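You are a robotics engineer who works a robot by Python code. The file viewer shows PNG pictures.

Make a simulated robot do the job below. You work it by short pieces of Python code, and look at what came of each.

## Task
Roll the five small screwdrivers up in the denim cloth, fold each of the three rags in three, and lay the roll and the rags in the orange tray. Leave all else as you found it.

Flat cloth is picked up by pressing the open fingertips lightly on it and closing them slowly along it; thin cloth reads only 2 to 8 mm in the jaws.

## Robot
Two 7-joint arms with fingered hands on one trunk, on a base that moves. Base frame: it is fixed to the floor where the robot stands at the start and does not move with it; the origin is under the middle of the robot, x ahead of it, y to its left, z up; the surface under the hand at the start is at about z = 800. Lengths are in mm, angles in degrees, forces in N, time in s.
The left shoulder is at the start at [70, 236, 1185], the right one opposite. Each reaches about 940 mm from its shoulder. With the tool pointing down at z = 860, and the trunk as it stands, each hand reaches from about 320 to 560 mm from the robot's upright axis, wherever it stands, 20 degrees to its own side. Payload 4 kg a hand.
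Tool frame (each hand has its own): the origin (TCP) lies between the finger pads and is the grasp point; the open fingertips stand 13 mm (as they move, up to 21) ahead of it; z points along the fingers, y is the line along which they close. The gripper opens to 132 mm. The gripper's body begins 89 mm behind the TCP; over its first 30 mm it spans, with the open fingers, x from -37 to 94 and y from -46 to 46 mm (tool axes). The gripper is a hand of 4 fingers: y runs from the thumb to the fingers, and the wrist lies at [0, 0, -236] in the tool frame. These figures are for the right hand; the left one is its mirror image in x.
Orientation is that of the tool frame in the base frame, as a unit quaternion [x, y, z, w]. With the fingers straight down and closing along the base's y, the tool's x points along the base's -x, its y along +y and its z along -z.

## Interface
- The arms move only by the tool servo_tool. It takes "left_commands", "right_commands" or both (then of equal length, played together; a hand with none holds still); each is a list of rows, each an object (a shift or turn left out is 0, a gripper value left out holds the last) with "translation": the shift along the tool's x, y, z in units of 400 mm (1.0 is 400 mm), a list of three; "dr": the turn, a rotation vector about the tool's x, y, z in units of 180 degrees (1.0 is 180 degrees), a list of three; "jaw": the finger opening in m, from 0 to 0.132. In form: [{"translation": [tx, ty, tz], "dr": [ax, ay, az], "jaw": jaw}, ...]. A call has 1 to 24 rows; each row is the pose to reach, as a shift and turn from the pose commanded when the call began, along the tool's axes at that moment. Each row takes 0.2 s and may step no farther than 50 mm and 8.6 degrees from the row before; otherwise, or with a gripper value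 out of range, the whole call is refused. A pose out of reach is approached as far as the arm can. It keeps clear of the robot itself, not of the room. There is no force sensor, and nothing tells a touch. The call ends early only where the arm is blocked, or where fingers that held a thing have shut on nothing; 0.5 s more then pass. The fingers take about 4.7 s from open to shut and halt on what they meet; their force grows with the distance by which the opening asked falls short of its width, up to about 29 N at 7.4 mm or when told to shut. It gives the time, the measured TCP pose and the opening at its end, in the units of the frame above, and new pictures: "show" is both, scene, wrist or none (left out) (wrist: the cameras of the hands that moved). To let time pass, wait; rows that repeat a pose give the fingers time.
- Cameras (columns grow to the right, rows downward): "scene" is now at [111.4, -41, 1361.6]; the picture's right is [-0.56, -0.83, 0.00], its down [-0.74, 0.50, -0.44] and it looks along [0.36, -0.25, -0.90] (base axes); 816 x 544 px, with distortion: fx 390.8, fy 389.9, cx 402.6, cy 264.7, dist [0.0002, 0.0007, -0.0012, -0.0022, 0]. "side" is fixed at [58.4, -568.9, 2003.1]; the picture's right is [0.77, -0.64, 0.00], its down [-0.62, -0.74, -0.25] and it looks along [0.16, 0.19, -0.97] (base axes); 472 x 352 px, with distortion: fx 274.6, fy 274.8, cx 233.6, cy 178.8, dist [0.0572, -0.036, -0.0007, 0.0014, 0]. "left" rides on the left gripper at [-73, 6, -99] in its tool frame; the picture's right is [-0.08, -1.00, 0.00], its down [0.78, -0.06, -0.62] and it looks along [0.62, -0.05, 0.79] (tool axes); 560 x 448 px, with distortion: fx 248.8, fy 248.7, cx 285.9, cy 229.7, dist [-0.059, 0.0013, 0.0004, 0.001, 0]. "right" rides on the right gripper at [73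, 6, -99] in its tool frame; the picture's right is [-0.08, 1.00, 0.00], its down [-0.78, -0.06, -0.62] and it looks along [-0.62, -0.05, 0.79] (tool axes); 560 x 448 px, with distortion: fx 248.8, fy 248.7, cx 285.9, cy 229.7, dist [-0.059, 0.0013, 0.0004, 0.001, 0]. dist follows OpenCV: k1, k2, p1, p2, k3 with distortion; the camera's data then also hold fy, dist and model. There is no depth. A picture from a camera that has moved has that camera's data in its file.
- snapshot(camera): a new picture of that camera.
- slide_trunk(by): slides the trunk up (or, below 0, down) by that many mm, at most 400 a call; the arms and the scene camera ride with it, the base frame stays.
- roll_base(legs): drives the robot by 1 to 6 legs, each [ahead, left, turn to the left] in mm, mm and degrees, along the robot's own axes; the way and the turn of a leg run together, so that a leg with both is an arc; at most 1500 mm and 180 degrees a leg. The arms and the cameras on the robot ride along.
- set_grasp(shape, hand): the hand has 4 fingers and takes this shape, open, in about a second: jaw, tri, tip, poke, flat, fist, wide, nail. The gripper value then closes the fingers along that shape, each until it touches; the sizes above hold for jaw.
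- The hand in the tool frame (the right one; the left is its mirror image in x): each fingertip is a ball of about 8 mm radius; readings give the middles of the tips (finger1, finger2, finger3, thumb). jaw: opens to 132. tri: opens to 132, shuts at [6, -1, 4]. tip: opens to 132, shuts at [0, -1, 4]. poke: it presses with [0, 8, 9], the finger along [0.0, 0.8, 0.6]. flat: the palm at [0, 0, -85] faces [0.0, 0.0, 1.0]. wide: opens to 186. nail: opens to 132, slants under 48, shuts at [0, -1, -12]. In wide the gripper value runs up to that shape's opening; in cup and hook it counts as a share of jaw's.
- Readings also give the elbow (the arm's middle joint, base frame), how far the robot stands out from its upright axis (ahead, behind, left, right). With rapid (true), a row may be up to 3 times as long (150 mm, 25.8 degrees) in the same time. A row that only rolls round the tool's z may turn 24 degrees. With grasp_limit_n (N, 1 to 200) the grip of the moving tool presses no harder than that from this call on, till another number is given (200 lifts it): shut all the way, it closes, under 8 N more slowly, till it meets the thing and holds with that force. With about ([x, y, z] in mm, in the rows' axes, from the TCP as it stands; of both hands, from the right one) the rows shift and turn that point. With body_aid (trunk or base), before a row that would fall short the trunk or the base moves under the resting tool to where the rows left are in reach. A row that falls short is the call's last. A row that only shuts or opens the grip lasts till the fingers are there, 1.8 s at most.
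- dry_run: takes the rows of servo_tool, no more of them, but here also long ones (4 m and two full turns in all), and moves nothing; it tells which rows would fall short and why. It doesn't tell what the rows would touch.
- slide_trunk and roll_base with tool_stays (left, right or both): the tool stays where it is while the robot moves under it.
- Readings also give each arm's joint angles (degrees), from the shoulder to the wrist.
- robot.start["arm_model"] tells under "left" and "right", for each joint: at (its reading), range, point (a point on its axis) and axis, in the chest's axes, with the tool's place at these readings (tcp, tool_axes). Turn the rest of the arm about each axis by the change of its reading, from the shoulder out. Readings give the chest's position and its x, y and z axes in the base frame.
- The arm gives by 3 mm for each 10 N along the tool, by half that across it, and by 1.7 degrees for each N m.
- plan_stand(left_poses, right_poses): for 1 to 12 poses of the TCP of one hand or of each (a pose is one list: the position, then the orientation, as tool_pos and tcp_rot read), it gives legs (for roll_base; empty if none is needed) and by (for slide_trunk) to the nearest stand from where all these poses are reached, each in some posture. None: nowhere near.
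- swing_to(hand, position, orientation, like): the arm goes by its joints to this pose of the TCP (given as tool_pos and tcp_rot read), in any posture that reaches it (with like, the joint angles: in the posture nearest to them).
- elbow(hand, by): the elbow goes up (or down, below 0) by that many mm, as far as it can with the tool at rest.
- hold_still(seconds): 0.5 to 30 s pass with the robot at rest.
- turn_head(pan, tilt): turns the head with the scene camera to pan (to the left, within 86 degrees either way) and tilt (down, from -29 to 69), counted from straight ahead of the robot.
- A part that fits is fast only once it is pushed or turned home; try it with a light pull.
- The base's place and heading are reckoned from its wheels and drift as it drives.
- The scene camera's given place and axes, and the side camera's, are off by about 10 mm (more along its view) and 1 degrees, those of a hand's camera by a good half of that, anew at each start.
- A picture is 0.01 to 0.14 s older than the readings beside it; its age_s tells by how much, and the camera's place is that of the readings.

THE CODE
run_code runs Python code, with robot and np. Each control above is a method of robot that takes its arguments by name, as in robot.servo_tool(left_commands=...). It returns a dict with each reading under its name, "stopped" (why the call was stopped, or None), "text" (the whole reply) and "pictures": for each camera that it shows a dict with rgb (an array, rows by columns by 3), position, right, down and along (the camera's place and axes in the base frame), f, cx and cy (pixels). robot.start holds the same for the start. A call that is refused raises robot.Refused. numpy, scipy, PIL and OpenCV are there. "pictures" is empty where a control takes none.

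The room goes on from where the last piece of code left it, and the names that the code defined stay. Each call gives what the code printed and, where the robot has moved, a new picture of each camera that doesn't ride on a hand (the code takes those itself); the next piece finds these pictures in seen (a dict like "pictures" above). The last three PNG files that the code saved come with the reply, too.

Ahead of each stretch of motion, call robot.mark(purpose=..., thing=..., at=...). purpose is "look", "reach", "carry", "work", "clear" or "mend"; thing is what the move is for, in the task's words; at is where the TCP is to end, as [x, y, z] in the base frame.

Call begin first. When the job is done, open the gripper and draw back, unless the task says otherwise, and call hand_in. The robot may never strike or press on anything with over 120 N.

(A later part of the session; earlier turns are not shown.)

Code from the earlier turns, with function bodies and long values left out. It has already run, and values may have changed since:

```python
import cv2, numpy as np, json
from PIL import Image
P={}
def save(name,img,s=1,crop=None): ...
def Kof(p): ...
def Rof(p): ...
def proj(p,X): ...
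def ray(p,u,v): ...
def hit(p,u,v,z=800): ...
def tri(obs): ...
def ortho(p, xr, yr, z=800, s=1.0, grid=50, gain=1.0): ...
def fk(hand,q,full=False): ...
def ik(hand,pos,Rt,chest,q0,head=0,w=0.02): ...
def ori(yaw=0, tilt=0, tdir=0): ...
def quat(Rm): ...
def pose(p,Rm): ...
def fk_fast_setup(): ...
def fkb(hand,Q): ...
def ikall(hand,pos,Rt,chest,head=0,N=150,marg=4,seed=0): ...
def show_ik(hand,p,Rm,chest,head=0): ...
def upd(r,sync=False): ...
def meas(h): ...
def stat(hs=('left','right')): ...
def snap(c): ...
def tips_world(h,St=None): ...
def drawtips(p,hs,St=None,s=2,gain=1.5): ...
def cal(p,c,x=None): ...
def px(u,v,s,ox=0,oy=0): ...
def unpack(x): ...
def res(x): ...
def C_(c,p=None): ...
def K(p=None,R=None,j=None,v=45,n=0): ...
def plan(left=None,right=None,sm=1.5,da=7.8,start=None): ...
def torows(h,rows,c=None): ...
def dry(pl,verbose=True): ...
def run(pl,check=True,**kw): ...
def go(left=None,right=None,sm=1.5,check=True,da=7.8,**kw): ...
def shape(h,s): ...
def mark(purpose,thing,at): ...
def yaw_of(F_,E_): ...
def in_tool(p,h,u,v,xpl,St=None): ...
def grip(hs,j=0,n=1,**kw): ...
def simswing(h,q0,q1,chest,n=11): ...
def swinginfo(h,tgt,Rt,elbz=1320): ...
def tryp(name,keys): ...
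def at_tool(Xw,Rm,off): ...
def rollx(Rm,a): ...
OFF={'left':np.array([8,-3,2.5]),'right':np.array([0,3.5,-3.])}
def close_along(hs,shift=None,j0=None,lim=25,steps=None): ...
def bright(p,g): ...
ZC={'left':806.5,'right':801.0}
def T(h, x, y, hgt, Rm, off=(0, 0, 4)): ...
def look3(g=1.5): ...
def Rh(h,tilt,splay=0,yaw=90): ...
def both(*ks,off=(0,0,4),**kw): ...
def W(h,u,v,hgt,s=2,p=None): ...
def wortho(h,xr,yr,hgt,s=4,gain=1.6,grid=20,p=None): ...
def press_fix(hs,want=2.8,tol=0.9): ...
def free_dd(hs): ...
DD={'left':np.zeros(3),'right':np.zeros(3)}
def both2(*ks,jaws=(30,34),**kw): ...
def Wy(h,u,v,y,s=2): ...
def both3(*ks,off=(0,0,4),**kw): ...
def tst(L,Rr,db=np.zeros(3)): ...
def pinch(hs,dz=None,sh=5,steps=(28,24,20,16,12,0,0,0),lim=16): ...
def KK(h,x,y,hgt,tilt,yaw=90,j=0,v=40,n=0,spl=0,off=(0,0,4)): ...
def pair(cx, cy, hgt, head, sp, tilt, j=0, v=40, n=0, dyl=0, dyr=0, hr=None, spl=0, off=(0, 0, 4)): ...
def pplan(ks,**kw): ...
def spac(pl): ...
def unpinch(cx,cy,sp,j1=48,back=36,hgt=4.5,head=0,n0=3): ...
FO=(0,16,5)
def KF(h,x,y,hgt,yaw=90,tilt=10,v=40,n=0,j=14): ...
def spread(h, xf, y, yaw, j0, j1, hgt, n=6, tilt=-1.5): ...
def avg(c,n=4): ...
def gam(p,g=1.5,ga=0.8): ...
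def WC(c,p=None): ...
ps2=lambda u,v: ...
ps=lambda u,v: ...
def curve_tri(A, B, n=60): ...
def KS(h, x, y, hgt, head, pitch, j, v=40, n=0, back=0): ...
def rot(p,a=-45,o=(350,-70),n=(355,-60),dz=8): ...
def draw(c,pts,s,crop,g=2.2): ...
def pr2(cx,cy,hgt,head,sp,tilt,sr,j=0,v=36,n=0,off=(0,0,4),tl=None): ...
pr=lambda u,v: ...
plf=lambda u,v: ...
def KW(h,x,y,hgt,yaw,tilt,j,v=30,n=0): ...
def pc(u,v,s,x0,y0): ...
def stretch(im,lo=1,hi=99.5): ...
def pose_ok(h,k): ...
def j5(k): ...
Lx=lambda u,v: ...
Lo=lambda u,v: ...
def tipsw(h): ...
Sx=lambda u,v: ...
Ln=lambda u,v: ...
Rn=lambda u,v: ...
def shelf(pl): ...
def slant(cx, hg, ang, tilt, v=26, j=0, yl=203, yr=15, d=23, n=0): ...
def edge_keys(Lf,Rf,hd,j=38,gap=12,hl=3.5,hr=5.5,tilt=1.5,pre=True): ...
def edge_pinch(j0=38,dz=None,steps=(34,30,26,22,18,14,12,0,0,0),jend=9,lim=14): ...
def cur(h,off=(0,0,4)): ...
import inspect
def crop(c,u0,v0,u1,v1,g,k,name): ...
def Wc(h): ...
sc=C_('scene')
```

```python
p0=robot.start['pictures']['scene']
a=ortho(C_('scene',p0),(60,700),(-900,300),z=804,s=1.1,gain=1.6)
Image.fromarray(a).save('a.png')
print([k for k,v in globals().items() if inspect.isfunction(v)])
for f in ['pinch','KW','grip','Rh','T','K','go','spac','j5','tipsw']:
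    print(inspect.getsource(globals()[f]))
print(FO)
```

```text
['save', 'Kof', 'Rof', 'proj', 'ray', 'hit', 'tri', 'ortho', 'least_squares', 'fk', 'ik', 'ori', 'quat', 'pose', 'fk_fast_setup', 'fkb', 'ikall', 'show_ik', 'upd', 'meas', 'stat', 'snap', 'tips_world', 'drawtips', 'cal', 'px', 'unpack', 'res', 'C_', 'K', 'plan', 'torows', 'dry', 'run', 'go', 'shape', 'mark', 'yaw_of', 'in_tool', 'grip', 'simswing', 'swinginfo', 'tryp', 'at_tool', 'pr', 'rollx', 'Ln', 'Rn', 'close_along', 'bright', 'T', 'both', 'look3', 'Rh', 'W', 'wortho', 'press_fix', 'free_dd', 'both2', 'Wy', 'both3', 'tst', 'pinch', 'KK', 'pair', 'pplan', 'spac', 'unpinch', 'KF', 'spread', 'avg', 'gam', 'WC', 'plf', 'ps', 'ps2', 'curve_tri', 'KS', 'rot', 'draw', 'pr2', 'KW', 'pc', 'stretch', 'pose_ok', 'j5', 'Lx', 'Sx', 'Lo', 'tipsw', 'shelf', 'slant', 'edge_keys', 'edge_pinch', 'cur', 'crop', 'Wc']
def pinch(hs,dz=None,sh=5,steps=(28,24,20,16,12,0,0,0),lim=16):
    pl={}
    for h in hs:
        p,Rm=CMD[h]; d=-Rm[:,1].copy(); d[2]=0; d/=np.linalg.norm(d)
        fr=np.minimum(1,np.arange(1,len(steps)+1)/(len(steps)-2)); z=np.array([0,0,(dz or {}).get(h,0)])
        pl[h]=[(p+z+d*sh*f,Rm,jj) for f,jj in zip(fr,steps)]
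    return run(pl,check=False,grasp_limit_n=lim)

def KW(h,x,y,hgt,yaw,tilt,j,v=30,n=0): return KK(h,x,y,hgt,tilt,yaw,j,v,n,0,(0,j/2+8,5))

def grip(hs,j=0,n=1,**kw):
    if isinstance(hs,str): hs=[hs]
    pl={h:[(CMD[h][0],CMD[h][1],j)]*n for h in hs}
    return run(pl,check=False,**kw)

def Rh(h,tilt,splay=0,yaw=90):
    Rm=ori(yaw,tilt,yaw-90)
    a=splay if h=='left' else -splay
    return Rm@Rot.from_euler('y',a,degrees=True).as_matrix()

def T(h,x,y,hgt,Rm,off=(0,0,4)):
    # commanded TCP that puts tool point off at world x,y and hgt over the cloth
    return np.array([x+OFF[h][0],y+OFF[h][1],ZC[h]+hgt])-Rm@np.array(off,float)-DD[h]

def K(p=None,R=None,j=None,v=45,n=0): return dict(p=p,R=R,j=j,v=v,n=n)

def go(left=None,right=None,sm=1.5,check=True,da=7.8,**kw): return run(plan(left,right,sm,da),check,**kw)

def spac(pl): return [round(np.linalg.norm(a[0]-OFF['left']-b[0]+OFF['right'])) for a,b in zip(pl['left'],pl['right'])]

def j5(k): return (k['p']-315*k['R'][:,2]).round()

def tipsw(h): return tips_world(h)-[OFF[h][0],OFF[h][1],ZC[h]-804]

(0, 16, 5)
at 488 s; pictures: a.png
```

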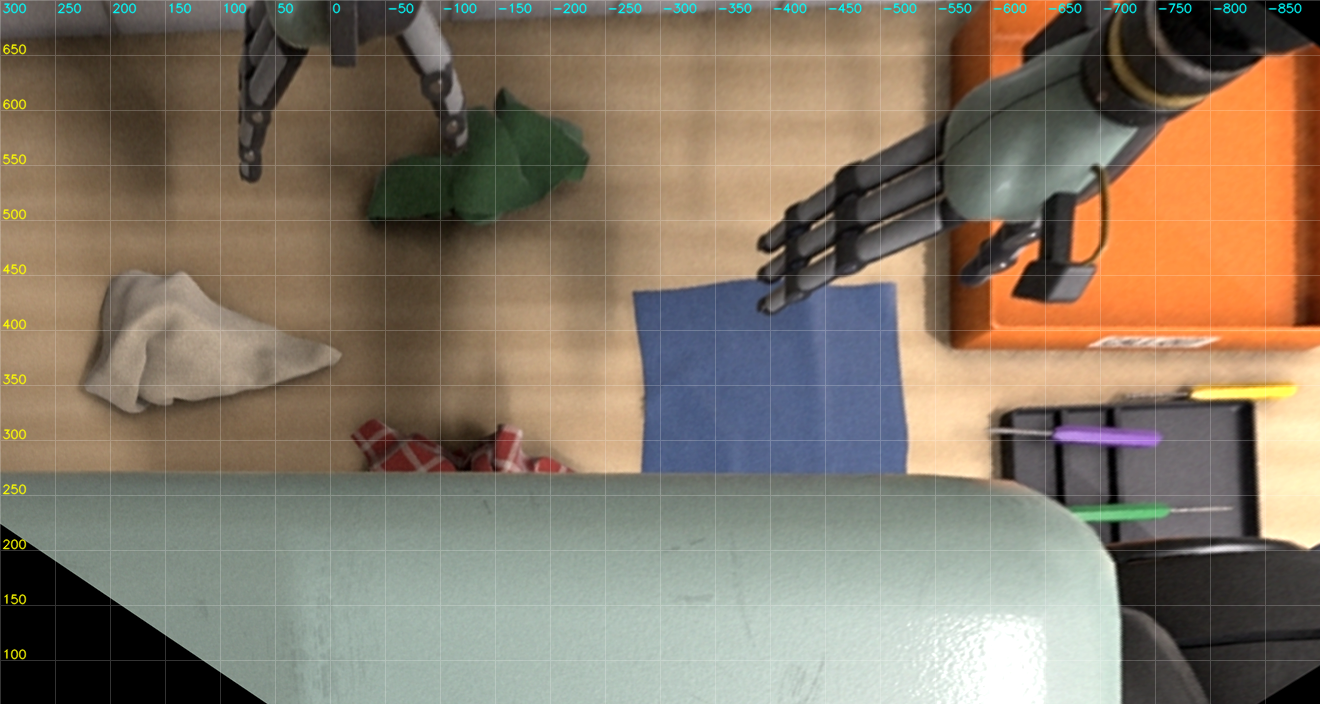

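```python
ks=[pair(300,-150,146,0,164,15,0,30,hr=149),pair(348,-149,117,0,164,16,0,30,hr=120),pair(392,-147,70,0,164,16,0,28,hr=73),pair(418,-146,30,0,164,14,0,22,hr=33),pair(428,-146,12,0,164,12,0,12,hr=14)]
pl=pplan(ks)
print(len(pl['left']),shelf(pl),dry(pl))
mark('mend','green rag',[428,-146,820])
try:
    r=run(pl)
except RuntimeError as e: print(e)
stat()
look3(1.6)
```

```text
11 {'left': 80, 'right': 87} True
left pos [434.5 -66.8 823.7] d [-0.3  0.5  1. ] dang 0.3 open 0.0 q [  96.   14. -122.   85.  -56.   -3.  -21.] elb [ 235.  146. 1268.]
right pos [ 427.2 -222.   819.8] d [0.  2.5 0.9] dang 0.3 open 3.0 q [  97.   14. -124.   88.  -55.   -4.  -14.] elb [ 254. -443. 1273.]
t 490.6 stopped None base [-166.0, -162.4, 1.7] chest [-162.8, -163.6, 1247.9]
at 491 s; pictures: scene, side, a.png, b.png
```

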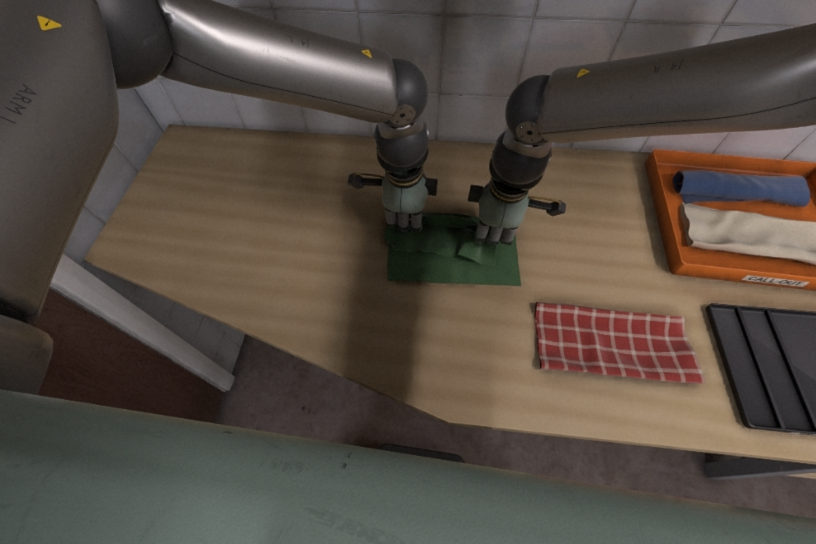

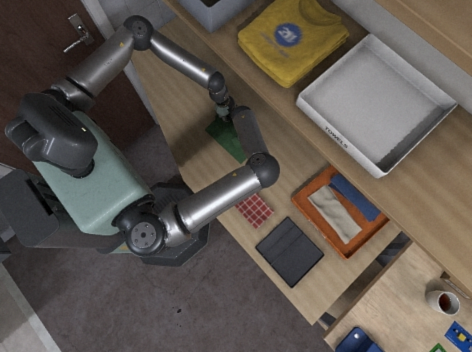

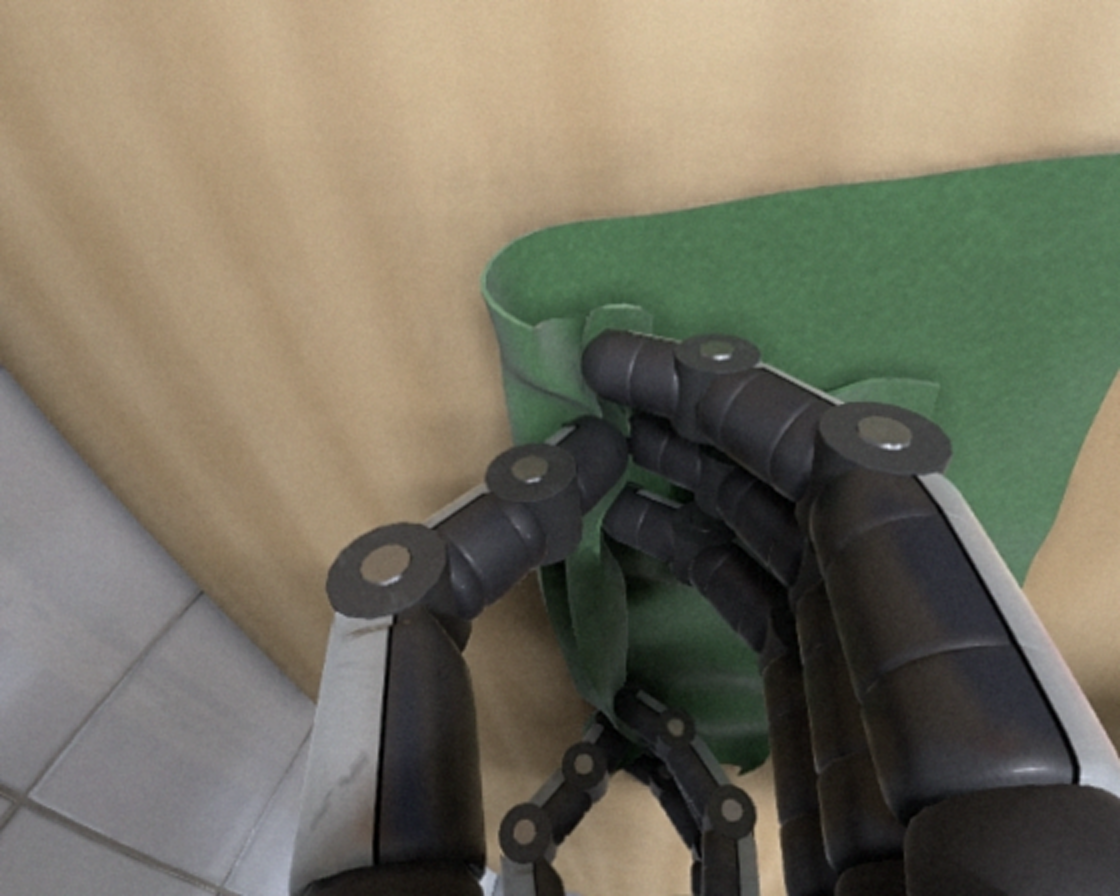

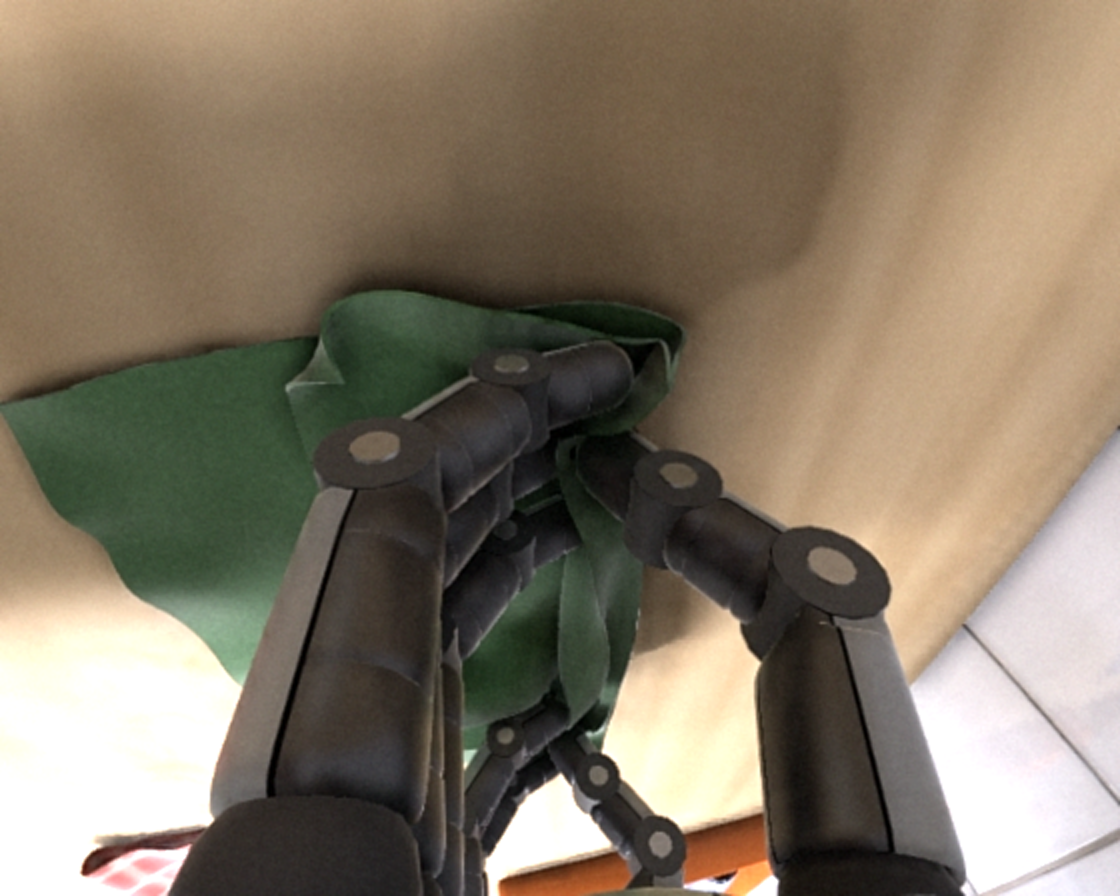

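```python
a=ortho(C_('scene'),(240,500),(-340,20),z=806,s=3,gain=2.2,grid=20)
Image.fromarray(a).save('c.png')
Image.fromarray(wortho('left',(240,500),(-200,20),2,s=3,gain=1.8)).save('b.png')
Image.fromarray(wortho('right',(240,500),(-340,-120),2,s=3,gain=1.6)).save('a.png')
```

```text
at 491 s; pictures: c.png, b.png, a.png
```

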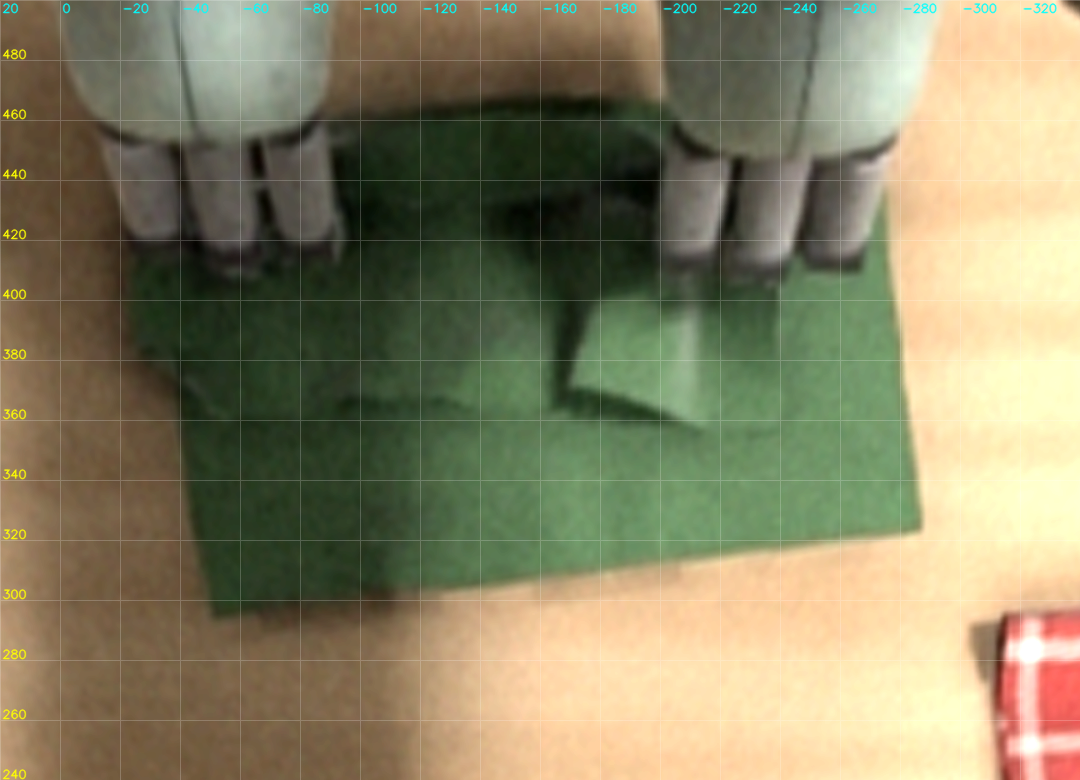

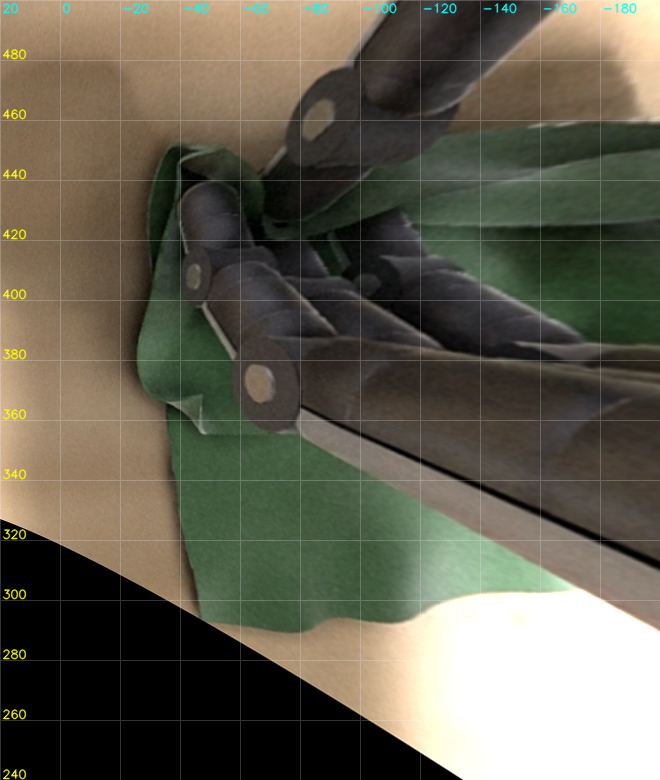

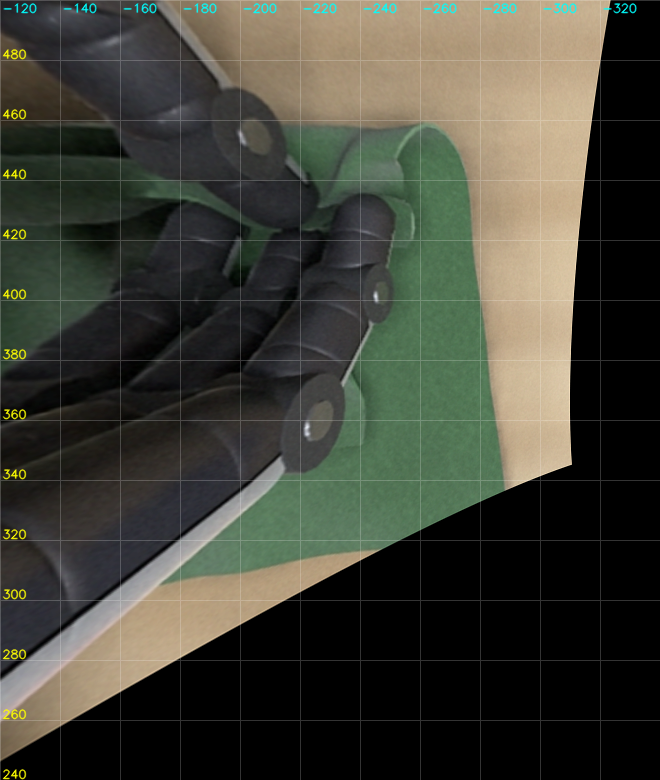

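```python
import linecache,re
ks_=sorted([k for k in linecache.cache if re.fullmatch(r'code\d+',k)],key=lambda s:int(s[4:]))
print(len(ks_))
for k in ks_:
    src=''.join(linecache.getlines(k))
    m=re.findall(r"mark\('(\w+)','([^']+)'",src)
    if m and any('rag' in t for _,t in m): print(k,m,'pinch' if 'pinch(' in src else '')
```

```text
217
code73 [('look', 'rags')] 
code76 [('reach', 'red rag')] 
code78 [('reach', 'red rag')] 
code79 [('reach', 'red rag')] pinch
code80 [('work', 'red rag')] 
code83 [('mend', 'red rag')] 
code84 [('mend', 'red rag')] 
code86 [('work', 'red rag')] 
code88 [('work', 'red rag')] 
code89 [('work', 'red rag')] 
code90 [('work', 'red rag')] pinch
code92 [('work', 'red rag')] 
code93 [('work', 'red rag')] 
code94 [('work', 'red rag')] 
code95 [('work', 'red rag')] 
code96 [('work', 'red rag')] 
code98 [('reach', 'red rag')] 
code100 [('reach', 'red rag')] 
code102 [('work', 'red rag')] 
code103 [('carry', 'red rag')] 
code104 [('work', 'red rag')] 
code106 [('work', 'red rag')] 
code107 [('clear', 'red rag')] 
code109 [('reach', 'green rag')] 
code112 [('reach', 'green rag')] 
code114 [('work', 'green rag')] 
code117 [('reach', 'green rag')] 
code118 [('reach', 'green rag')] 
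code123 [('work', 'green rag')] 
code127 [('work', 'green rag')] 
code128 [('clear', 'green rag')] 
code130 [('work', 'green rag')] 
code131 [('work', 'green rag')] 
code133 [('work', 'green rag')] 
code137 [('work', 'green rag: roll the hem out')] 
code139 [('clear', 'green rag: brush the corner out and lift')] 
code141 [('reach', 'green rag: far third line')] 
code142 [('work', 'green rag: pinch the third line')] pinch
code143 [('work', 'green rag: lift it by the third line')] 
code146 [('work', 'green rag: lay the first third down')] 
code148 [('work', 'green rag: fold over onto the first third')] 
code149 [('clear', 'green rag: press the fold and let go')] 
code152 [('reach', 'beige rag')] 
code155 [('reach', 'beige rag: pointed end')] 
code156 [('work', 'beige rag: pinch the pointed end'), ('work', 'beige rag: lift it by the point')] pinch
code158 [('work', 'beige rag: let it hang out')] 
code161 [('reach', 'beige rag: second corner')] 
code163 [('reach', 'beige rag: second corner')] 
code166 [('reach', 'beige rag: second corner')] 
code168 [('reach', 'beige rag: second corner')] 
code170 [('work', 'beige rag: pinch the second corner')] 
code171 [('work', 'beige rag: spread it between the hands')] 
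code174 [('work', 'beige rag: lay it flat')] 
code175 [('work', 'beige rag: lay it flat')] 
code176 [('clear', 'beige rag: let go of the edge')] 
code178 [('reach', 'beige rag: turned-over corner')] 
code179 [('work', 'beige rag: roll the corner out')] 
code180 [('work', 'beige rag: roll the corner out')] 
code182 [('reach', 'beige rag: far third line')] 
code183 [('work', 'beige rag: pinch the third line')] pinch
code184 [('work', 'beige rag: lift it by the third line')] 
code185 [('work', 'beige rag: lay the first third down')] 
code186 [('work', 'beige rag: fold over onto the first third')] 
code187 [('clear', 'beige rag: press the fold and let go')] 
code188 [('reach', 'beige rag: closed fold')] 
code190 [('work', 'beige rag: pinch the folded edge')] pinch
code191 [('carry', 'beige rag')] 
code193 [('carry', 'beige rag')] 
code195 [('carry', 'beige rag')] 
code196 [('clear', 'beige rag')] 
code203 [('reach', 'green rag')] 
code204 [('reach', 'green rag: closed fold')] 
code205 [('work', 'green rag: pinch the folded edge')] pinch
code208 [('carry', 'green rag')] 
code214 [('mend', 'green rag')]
at 491 s; pictures: none, as the robot has not moved
```

```python
import time
hd=7
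Lp=np.array([322.,-81]); Rp=np.array([347.,-249])
ks=[pair(478,-141,15,2,165,12,0,18,hr=17),pair(478,-141,16,2,165,12,24,18,3.5,hr=18),pair(474,-142,48,2,165,9,30,16)]
Lk=[k[0] for k in ks]+[KK('left',350,-78,46,0,90+hd,40,36),KK('left',*Lp,26,-3.5,90+hd,40,20)]
Rk=[k[1] for k in ks]+[KK('right',372,-246,46,0,90+hd,40,36),KK('right',*Rp,26,-3.5,90+hd,40,20)]
pl=plan(Lk,Rk,sm=1.0); print(len(pl['left']),spac(pl),shelf(pl),dry(pl))
mark('mend','green rag: let go and reach for its near edge',[335,-165,830])
try: run(pl)
except RuntimeError as e: print(e)
stat(); look3(1.6)
a=wortho('left',(260,520),(-160,10),2,s=3.2,gain=1.8); b=wortho('right',(260,520),(-330,-160),2,s=3.2,gain=1.5)
save('c.png',np.hstack([a,b]))
```

```text
15 [164, 164, 165, 165, 165, 165, 165, 165, 165, 166, 167, 168, 169, 169, 170] {'left': 118, 'right': 124} True
left pos [329.3 -82.6 837. ] d [-0.6  1.7  0.2] dang 0.1 open 39.9 q [  96.   16. -116.   94.  -65.    7.   -7.] elb [ 233.  154. 1269.]
right pos [ 346.9 -244.2  831.4] d [-0.3  1.3  0.4] dang 0.4 open 40.3 q [ 100.   17. -124.   94.  -60.   10.  -19.] elb [ 250. -461. 1289.]
t 494.3 stopped None base [-166.0, -162.4, 1.7] chest [-162.9, -163.5, 1246.4]
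at 494 s; pictures: scene, side, a.png, b.png, c.png
```

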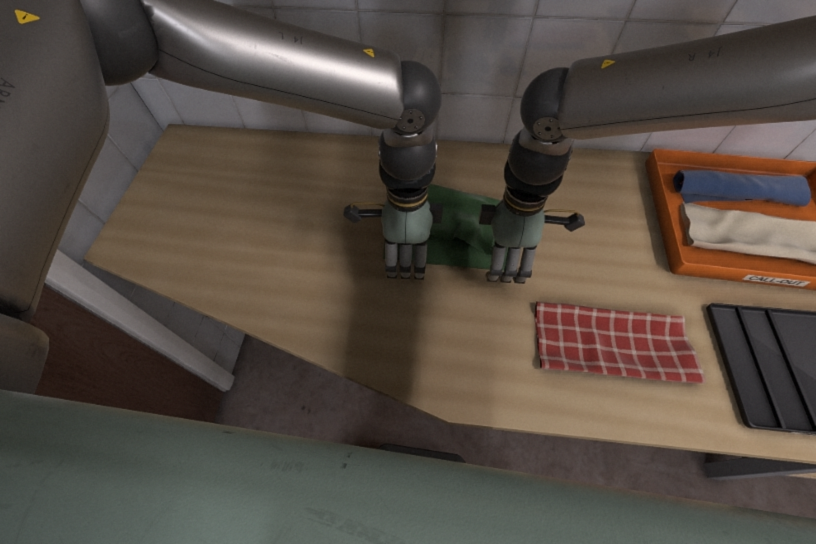

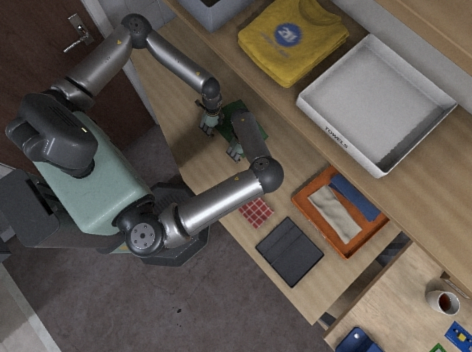

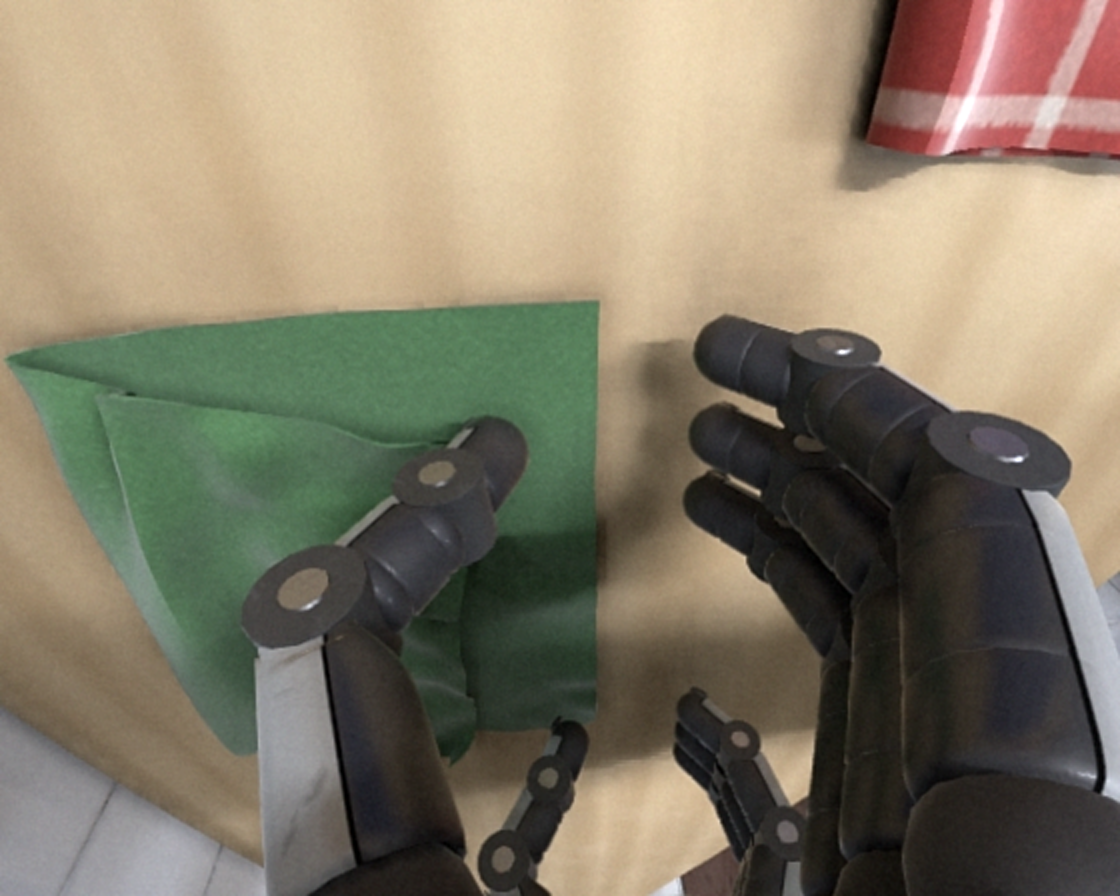

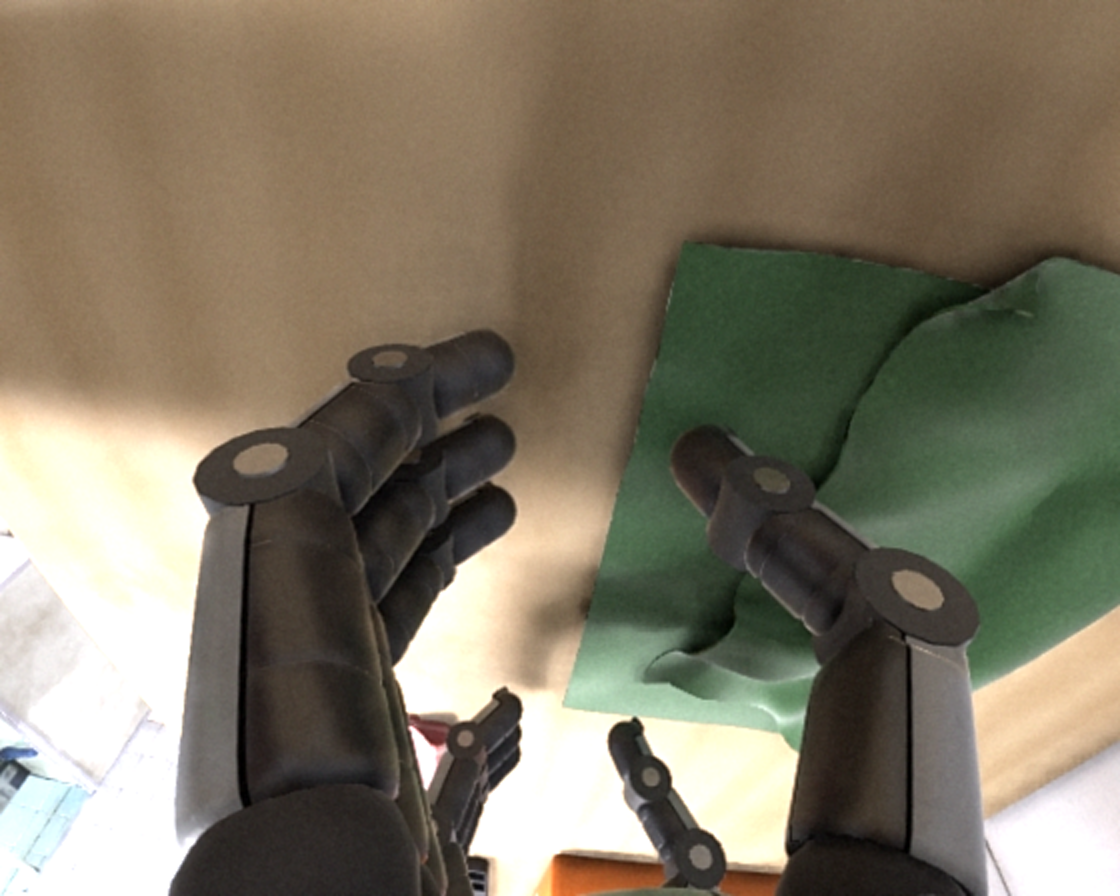

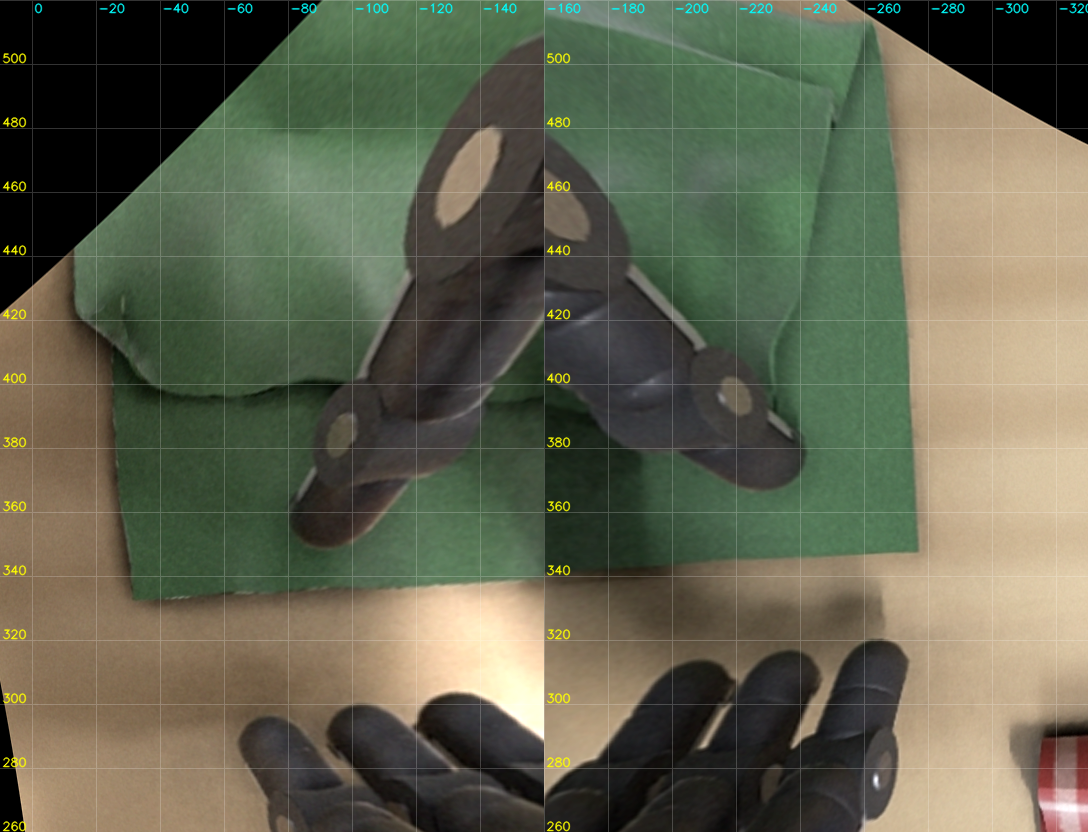

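```python
avg('scene',4)
a=ortho(C_('scene'),(280,640),(-340,20),z=808,s=2.6,gain=2.0,grid=20)
Image.fromarray(a).save('c.png')
a=wortho('right',(320,600),(-300,20),3,s=3,gain=1.5); Image.fromarray(a).save('a.png')
a=wortho('left',(320,600),(-300,20),3,s=3,gain=1.5); Image.fromarray(a).save('b.png')
```

```text
at 494 s; pictures: c.png, a.png, b.png
```

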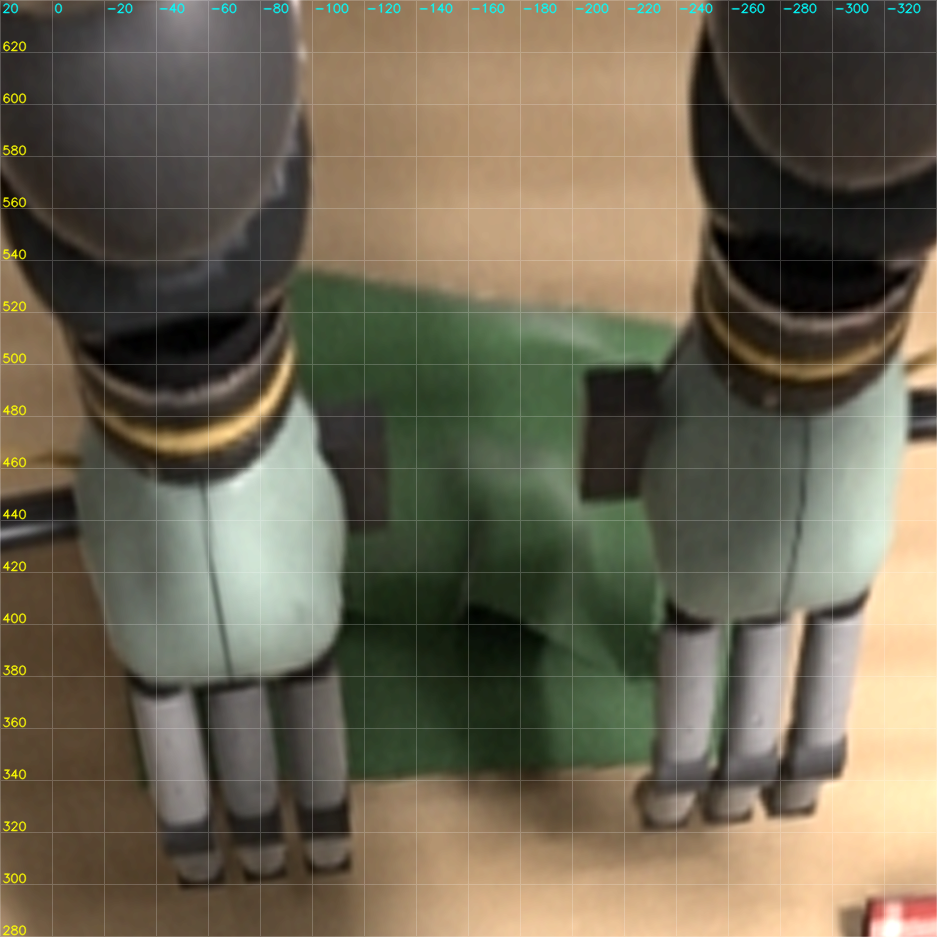

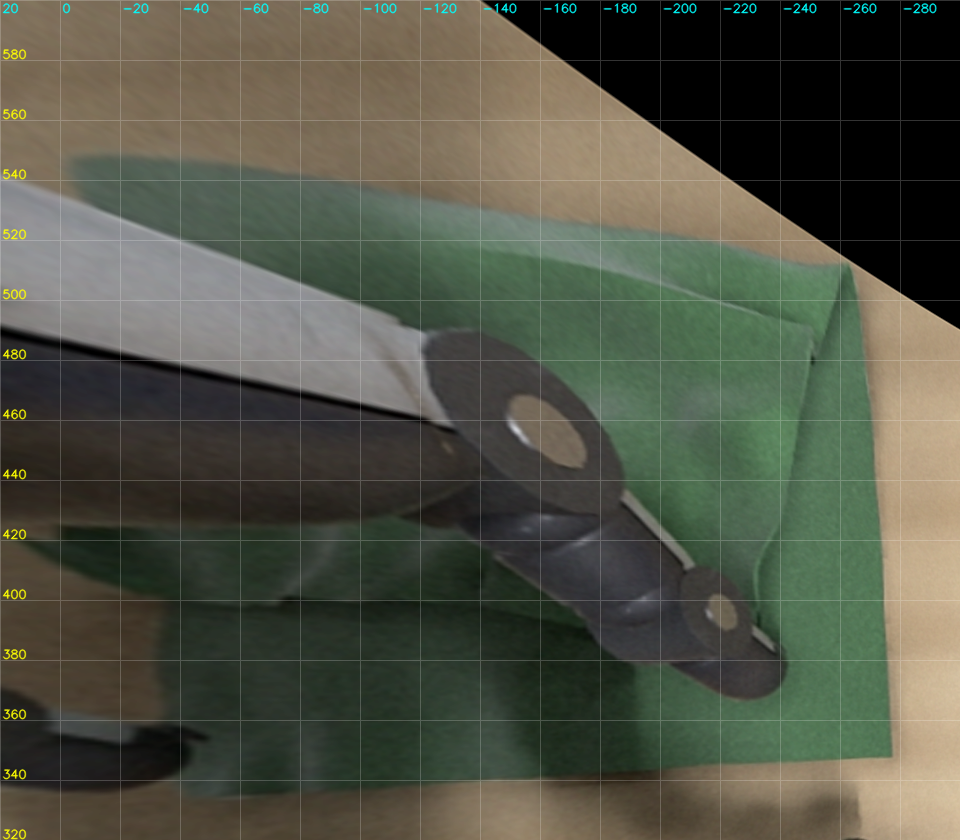

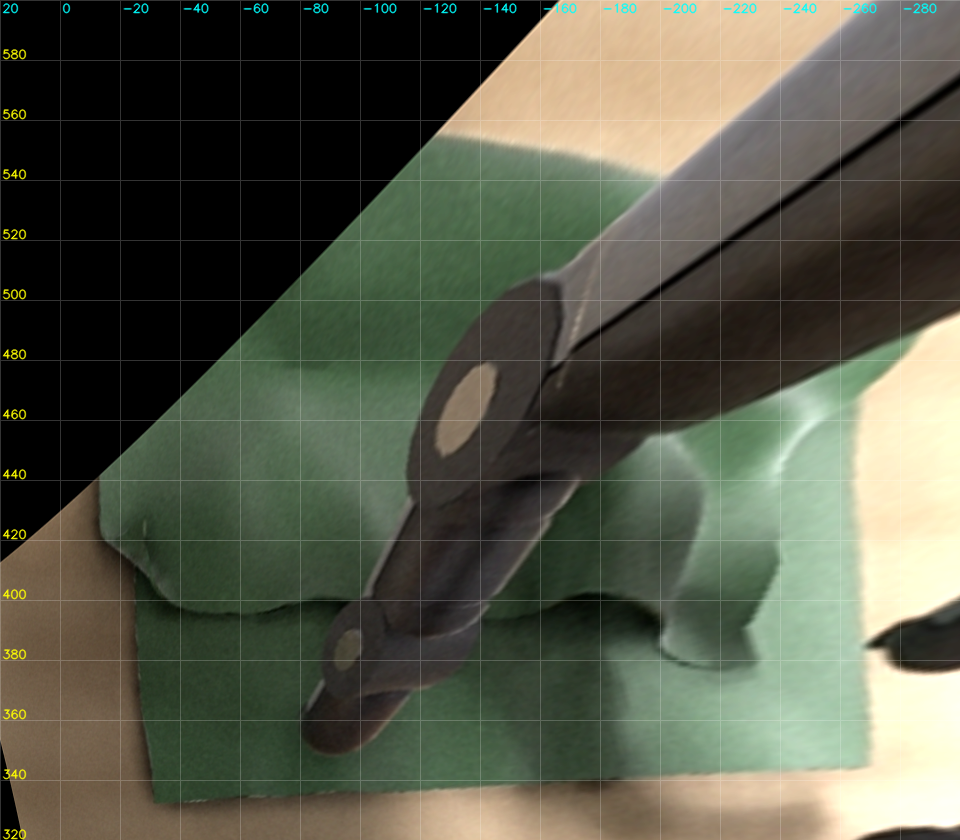

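```python
hd=3.5
Lp=np.array([363.,-58]); Rp=np.array([375.,-251])
Lk=[KK('left',*Lp,17,-3.5,90+hd,34,22),KK('left',*Lp,2.0,-3.5,90+hd,34,7)]
Rk=[KK('right',*Rp,17,-3.5,90+hd,34,22),KK('right',*Rp,3.5,-3.5,90+hd,34,7)]
pl=plan(Lk,Rk,sm=1.0); print(len(pl['left']),spac(pl),dry(pl))
mark('mend','green rag: pinch its near edge',[369,-155,808])
try:
    run(pl); print(tipsw('left').round(),tipsw('right').round())
    pinch(['left','right'],dz={'left':0.7,'right':1.3},sh=0,steps=(31,28,24,20,16,12,0,0,0),lim=14)
except RuntimeError as e: print(e)
stat(); look3(1.7)
```

```text
6 [174, 183, 191, 193, 193, 193] True
[[337. -35. 811.]
 [338. -59. 811.]
 [340. -81. 811.]
 [389. -55. 811.]] [[ 352. -274.  812.]
 [ 351. -251.  813.]
 [ 348. -229.  812.]
 [ 401. -247.  812.]]
left pos [370.8 -59.8 814.7] d [-0.1  1.5  1.2] dang 0.4 open 6.8 q [  94.   15. -120.   83.  -63.   10.  -19.] elb [ 235.  147. 1257.]
right pos [ 374.5 -245.7  811.6] d [-0.7  1.8  1.8] dang 0.3 open 6.1 q [  97.   15. -125.   86.  -59.   12.  -20.] elb [ 253. -450. 1271.]
t 498.5 stopped None base [-166.0, -162.4, 1.7] chest [-163.5, -163.3, 1246.4]
at 498 s; pictures: scene, side, a.png, b.png
```

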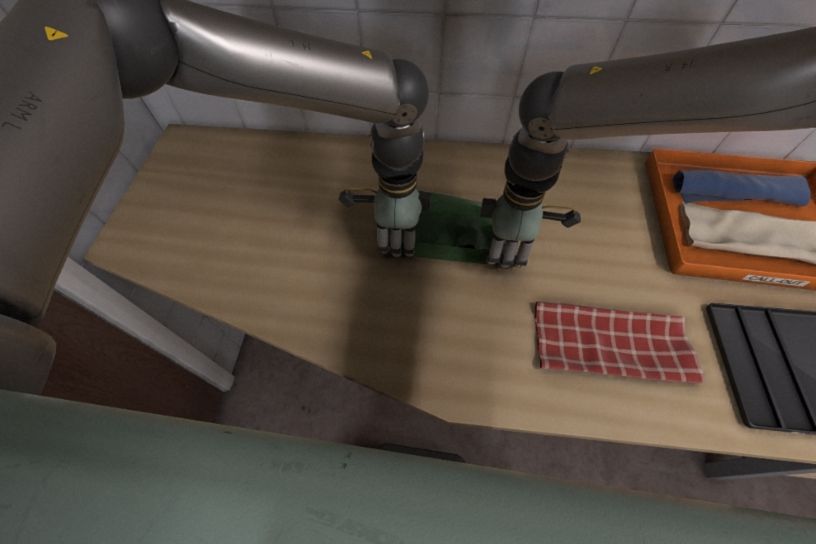

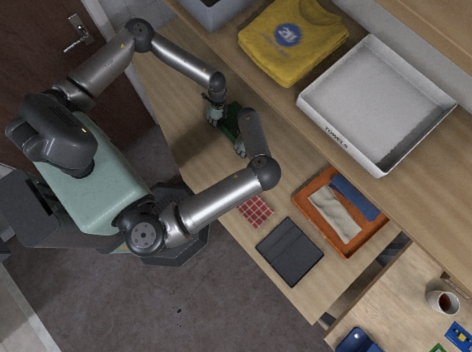

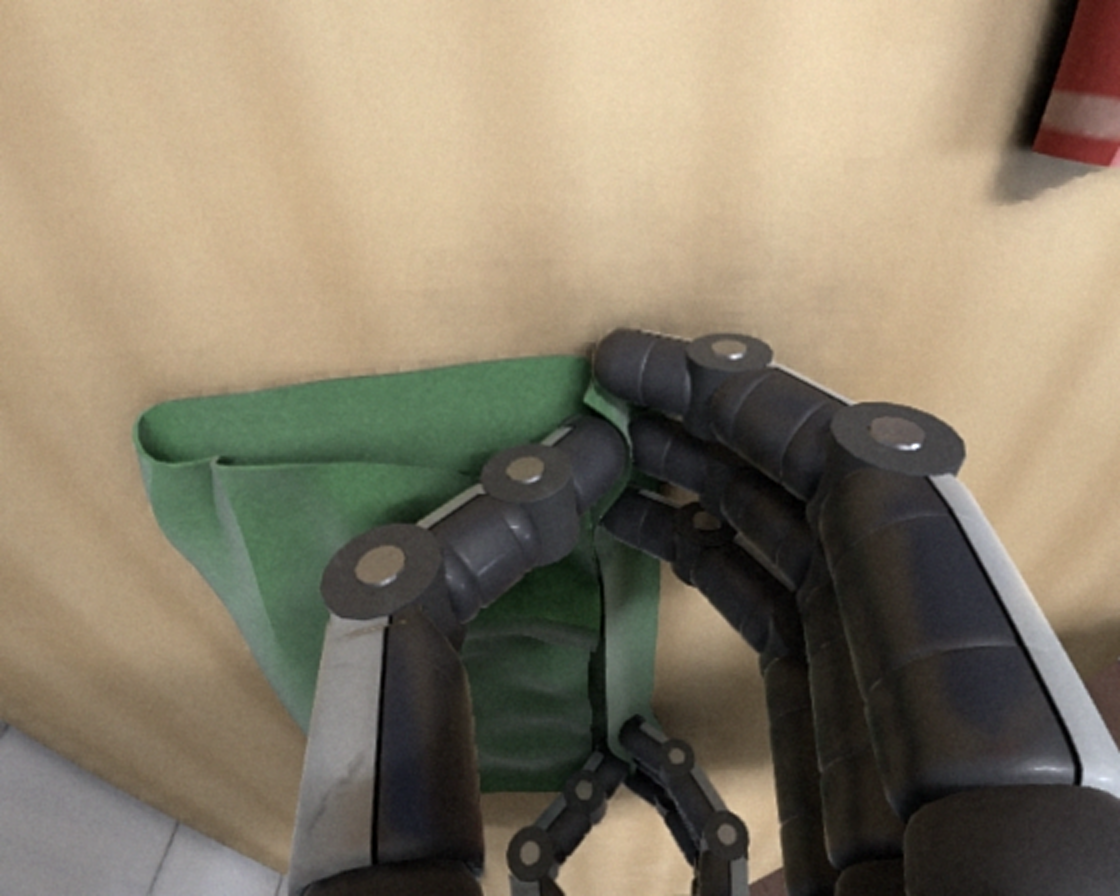

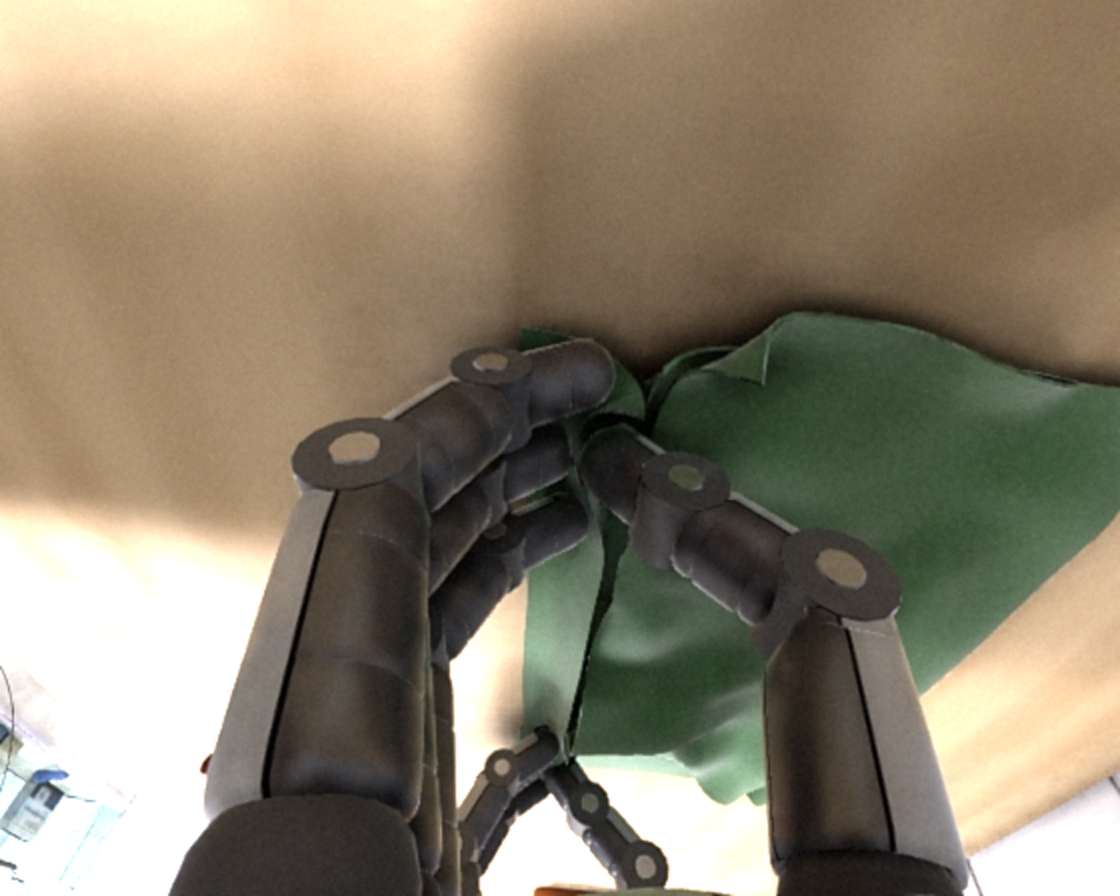

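```python
sp=193.4
ks=[pair(369,-154.5,28,3.5,sp,0,0,13),pair(385,-154,120,3,sp+1,15,0,26),pair(412,-152,220,2,sp+2,32,0,28),pair(438,-150,306,1.7,sp+3,46,0,24)]
pl=pplan(ks,sm=1.5); print(len(pl['left']),shelf(pl),dry(pl), j5(ks[-1][0]))
mark('mend','green rag: let it hang out',[438,-150,1110])
try: run(pl)
except RuntimeError as e: print(e)
stat(); look3(1.6)
save('c.png',bright(P['scene'],2.0),3,crop=(280,60,640,340))
```

```text
15 {'left': 43, 'right': 47} True [ 213.  -62. 1334.]
left pos [ 439.8  -54.  1115.8] d [-0.1  1.2  0.2] dang 0.4 open 0.8 q [ 125.   25. -111.  118.  -72.  -21.    2.] elb [ 165.  202. 1426.]
right pos [ 437.3 -243.1 1110.3] d [-0.7  1.6  0.5] dang 0.2 open 4.2 q [ 128.   25. -115.  121.  -69.  -21.    4.] elb [ 178. -507. 1440.]
t 502.7 stopped None base [-166.0, -162.4, 1.7] chest [-163.8, -163.3, 1247.4]
at 504 s; pictures: scene, side, a.png, b.png, c.png
```

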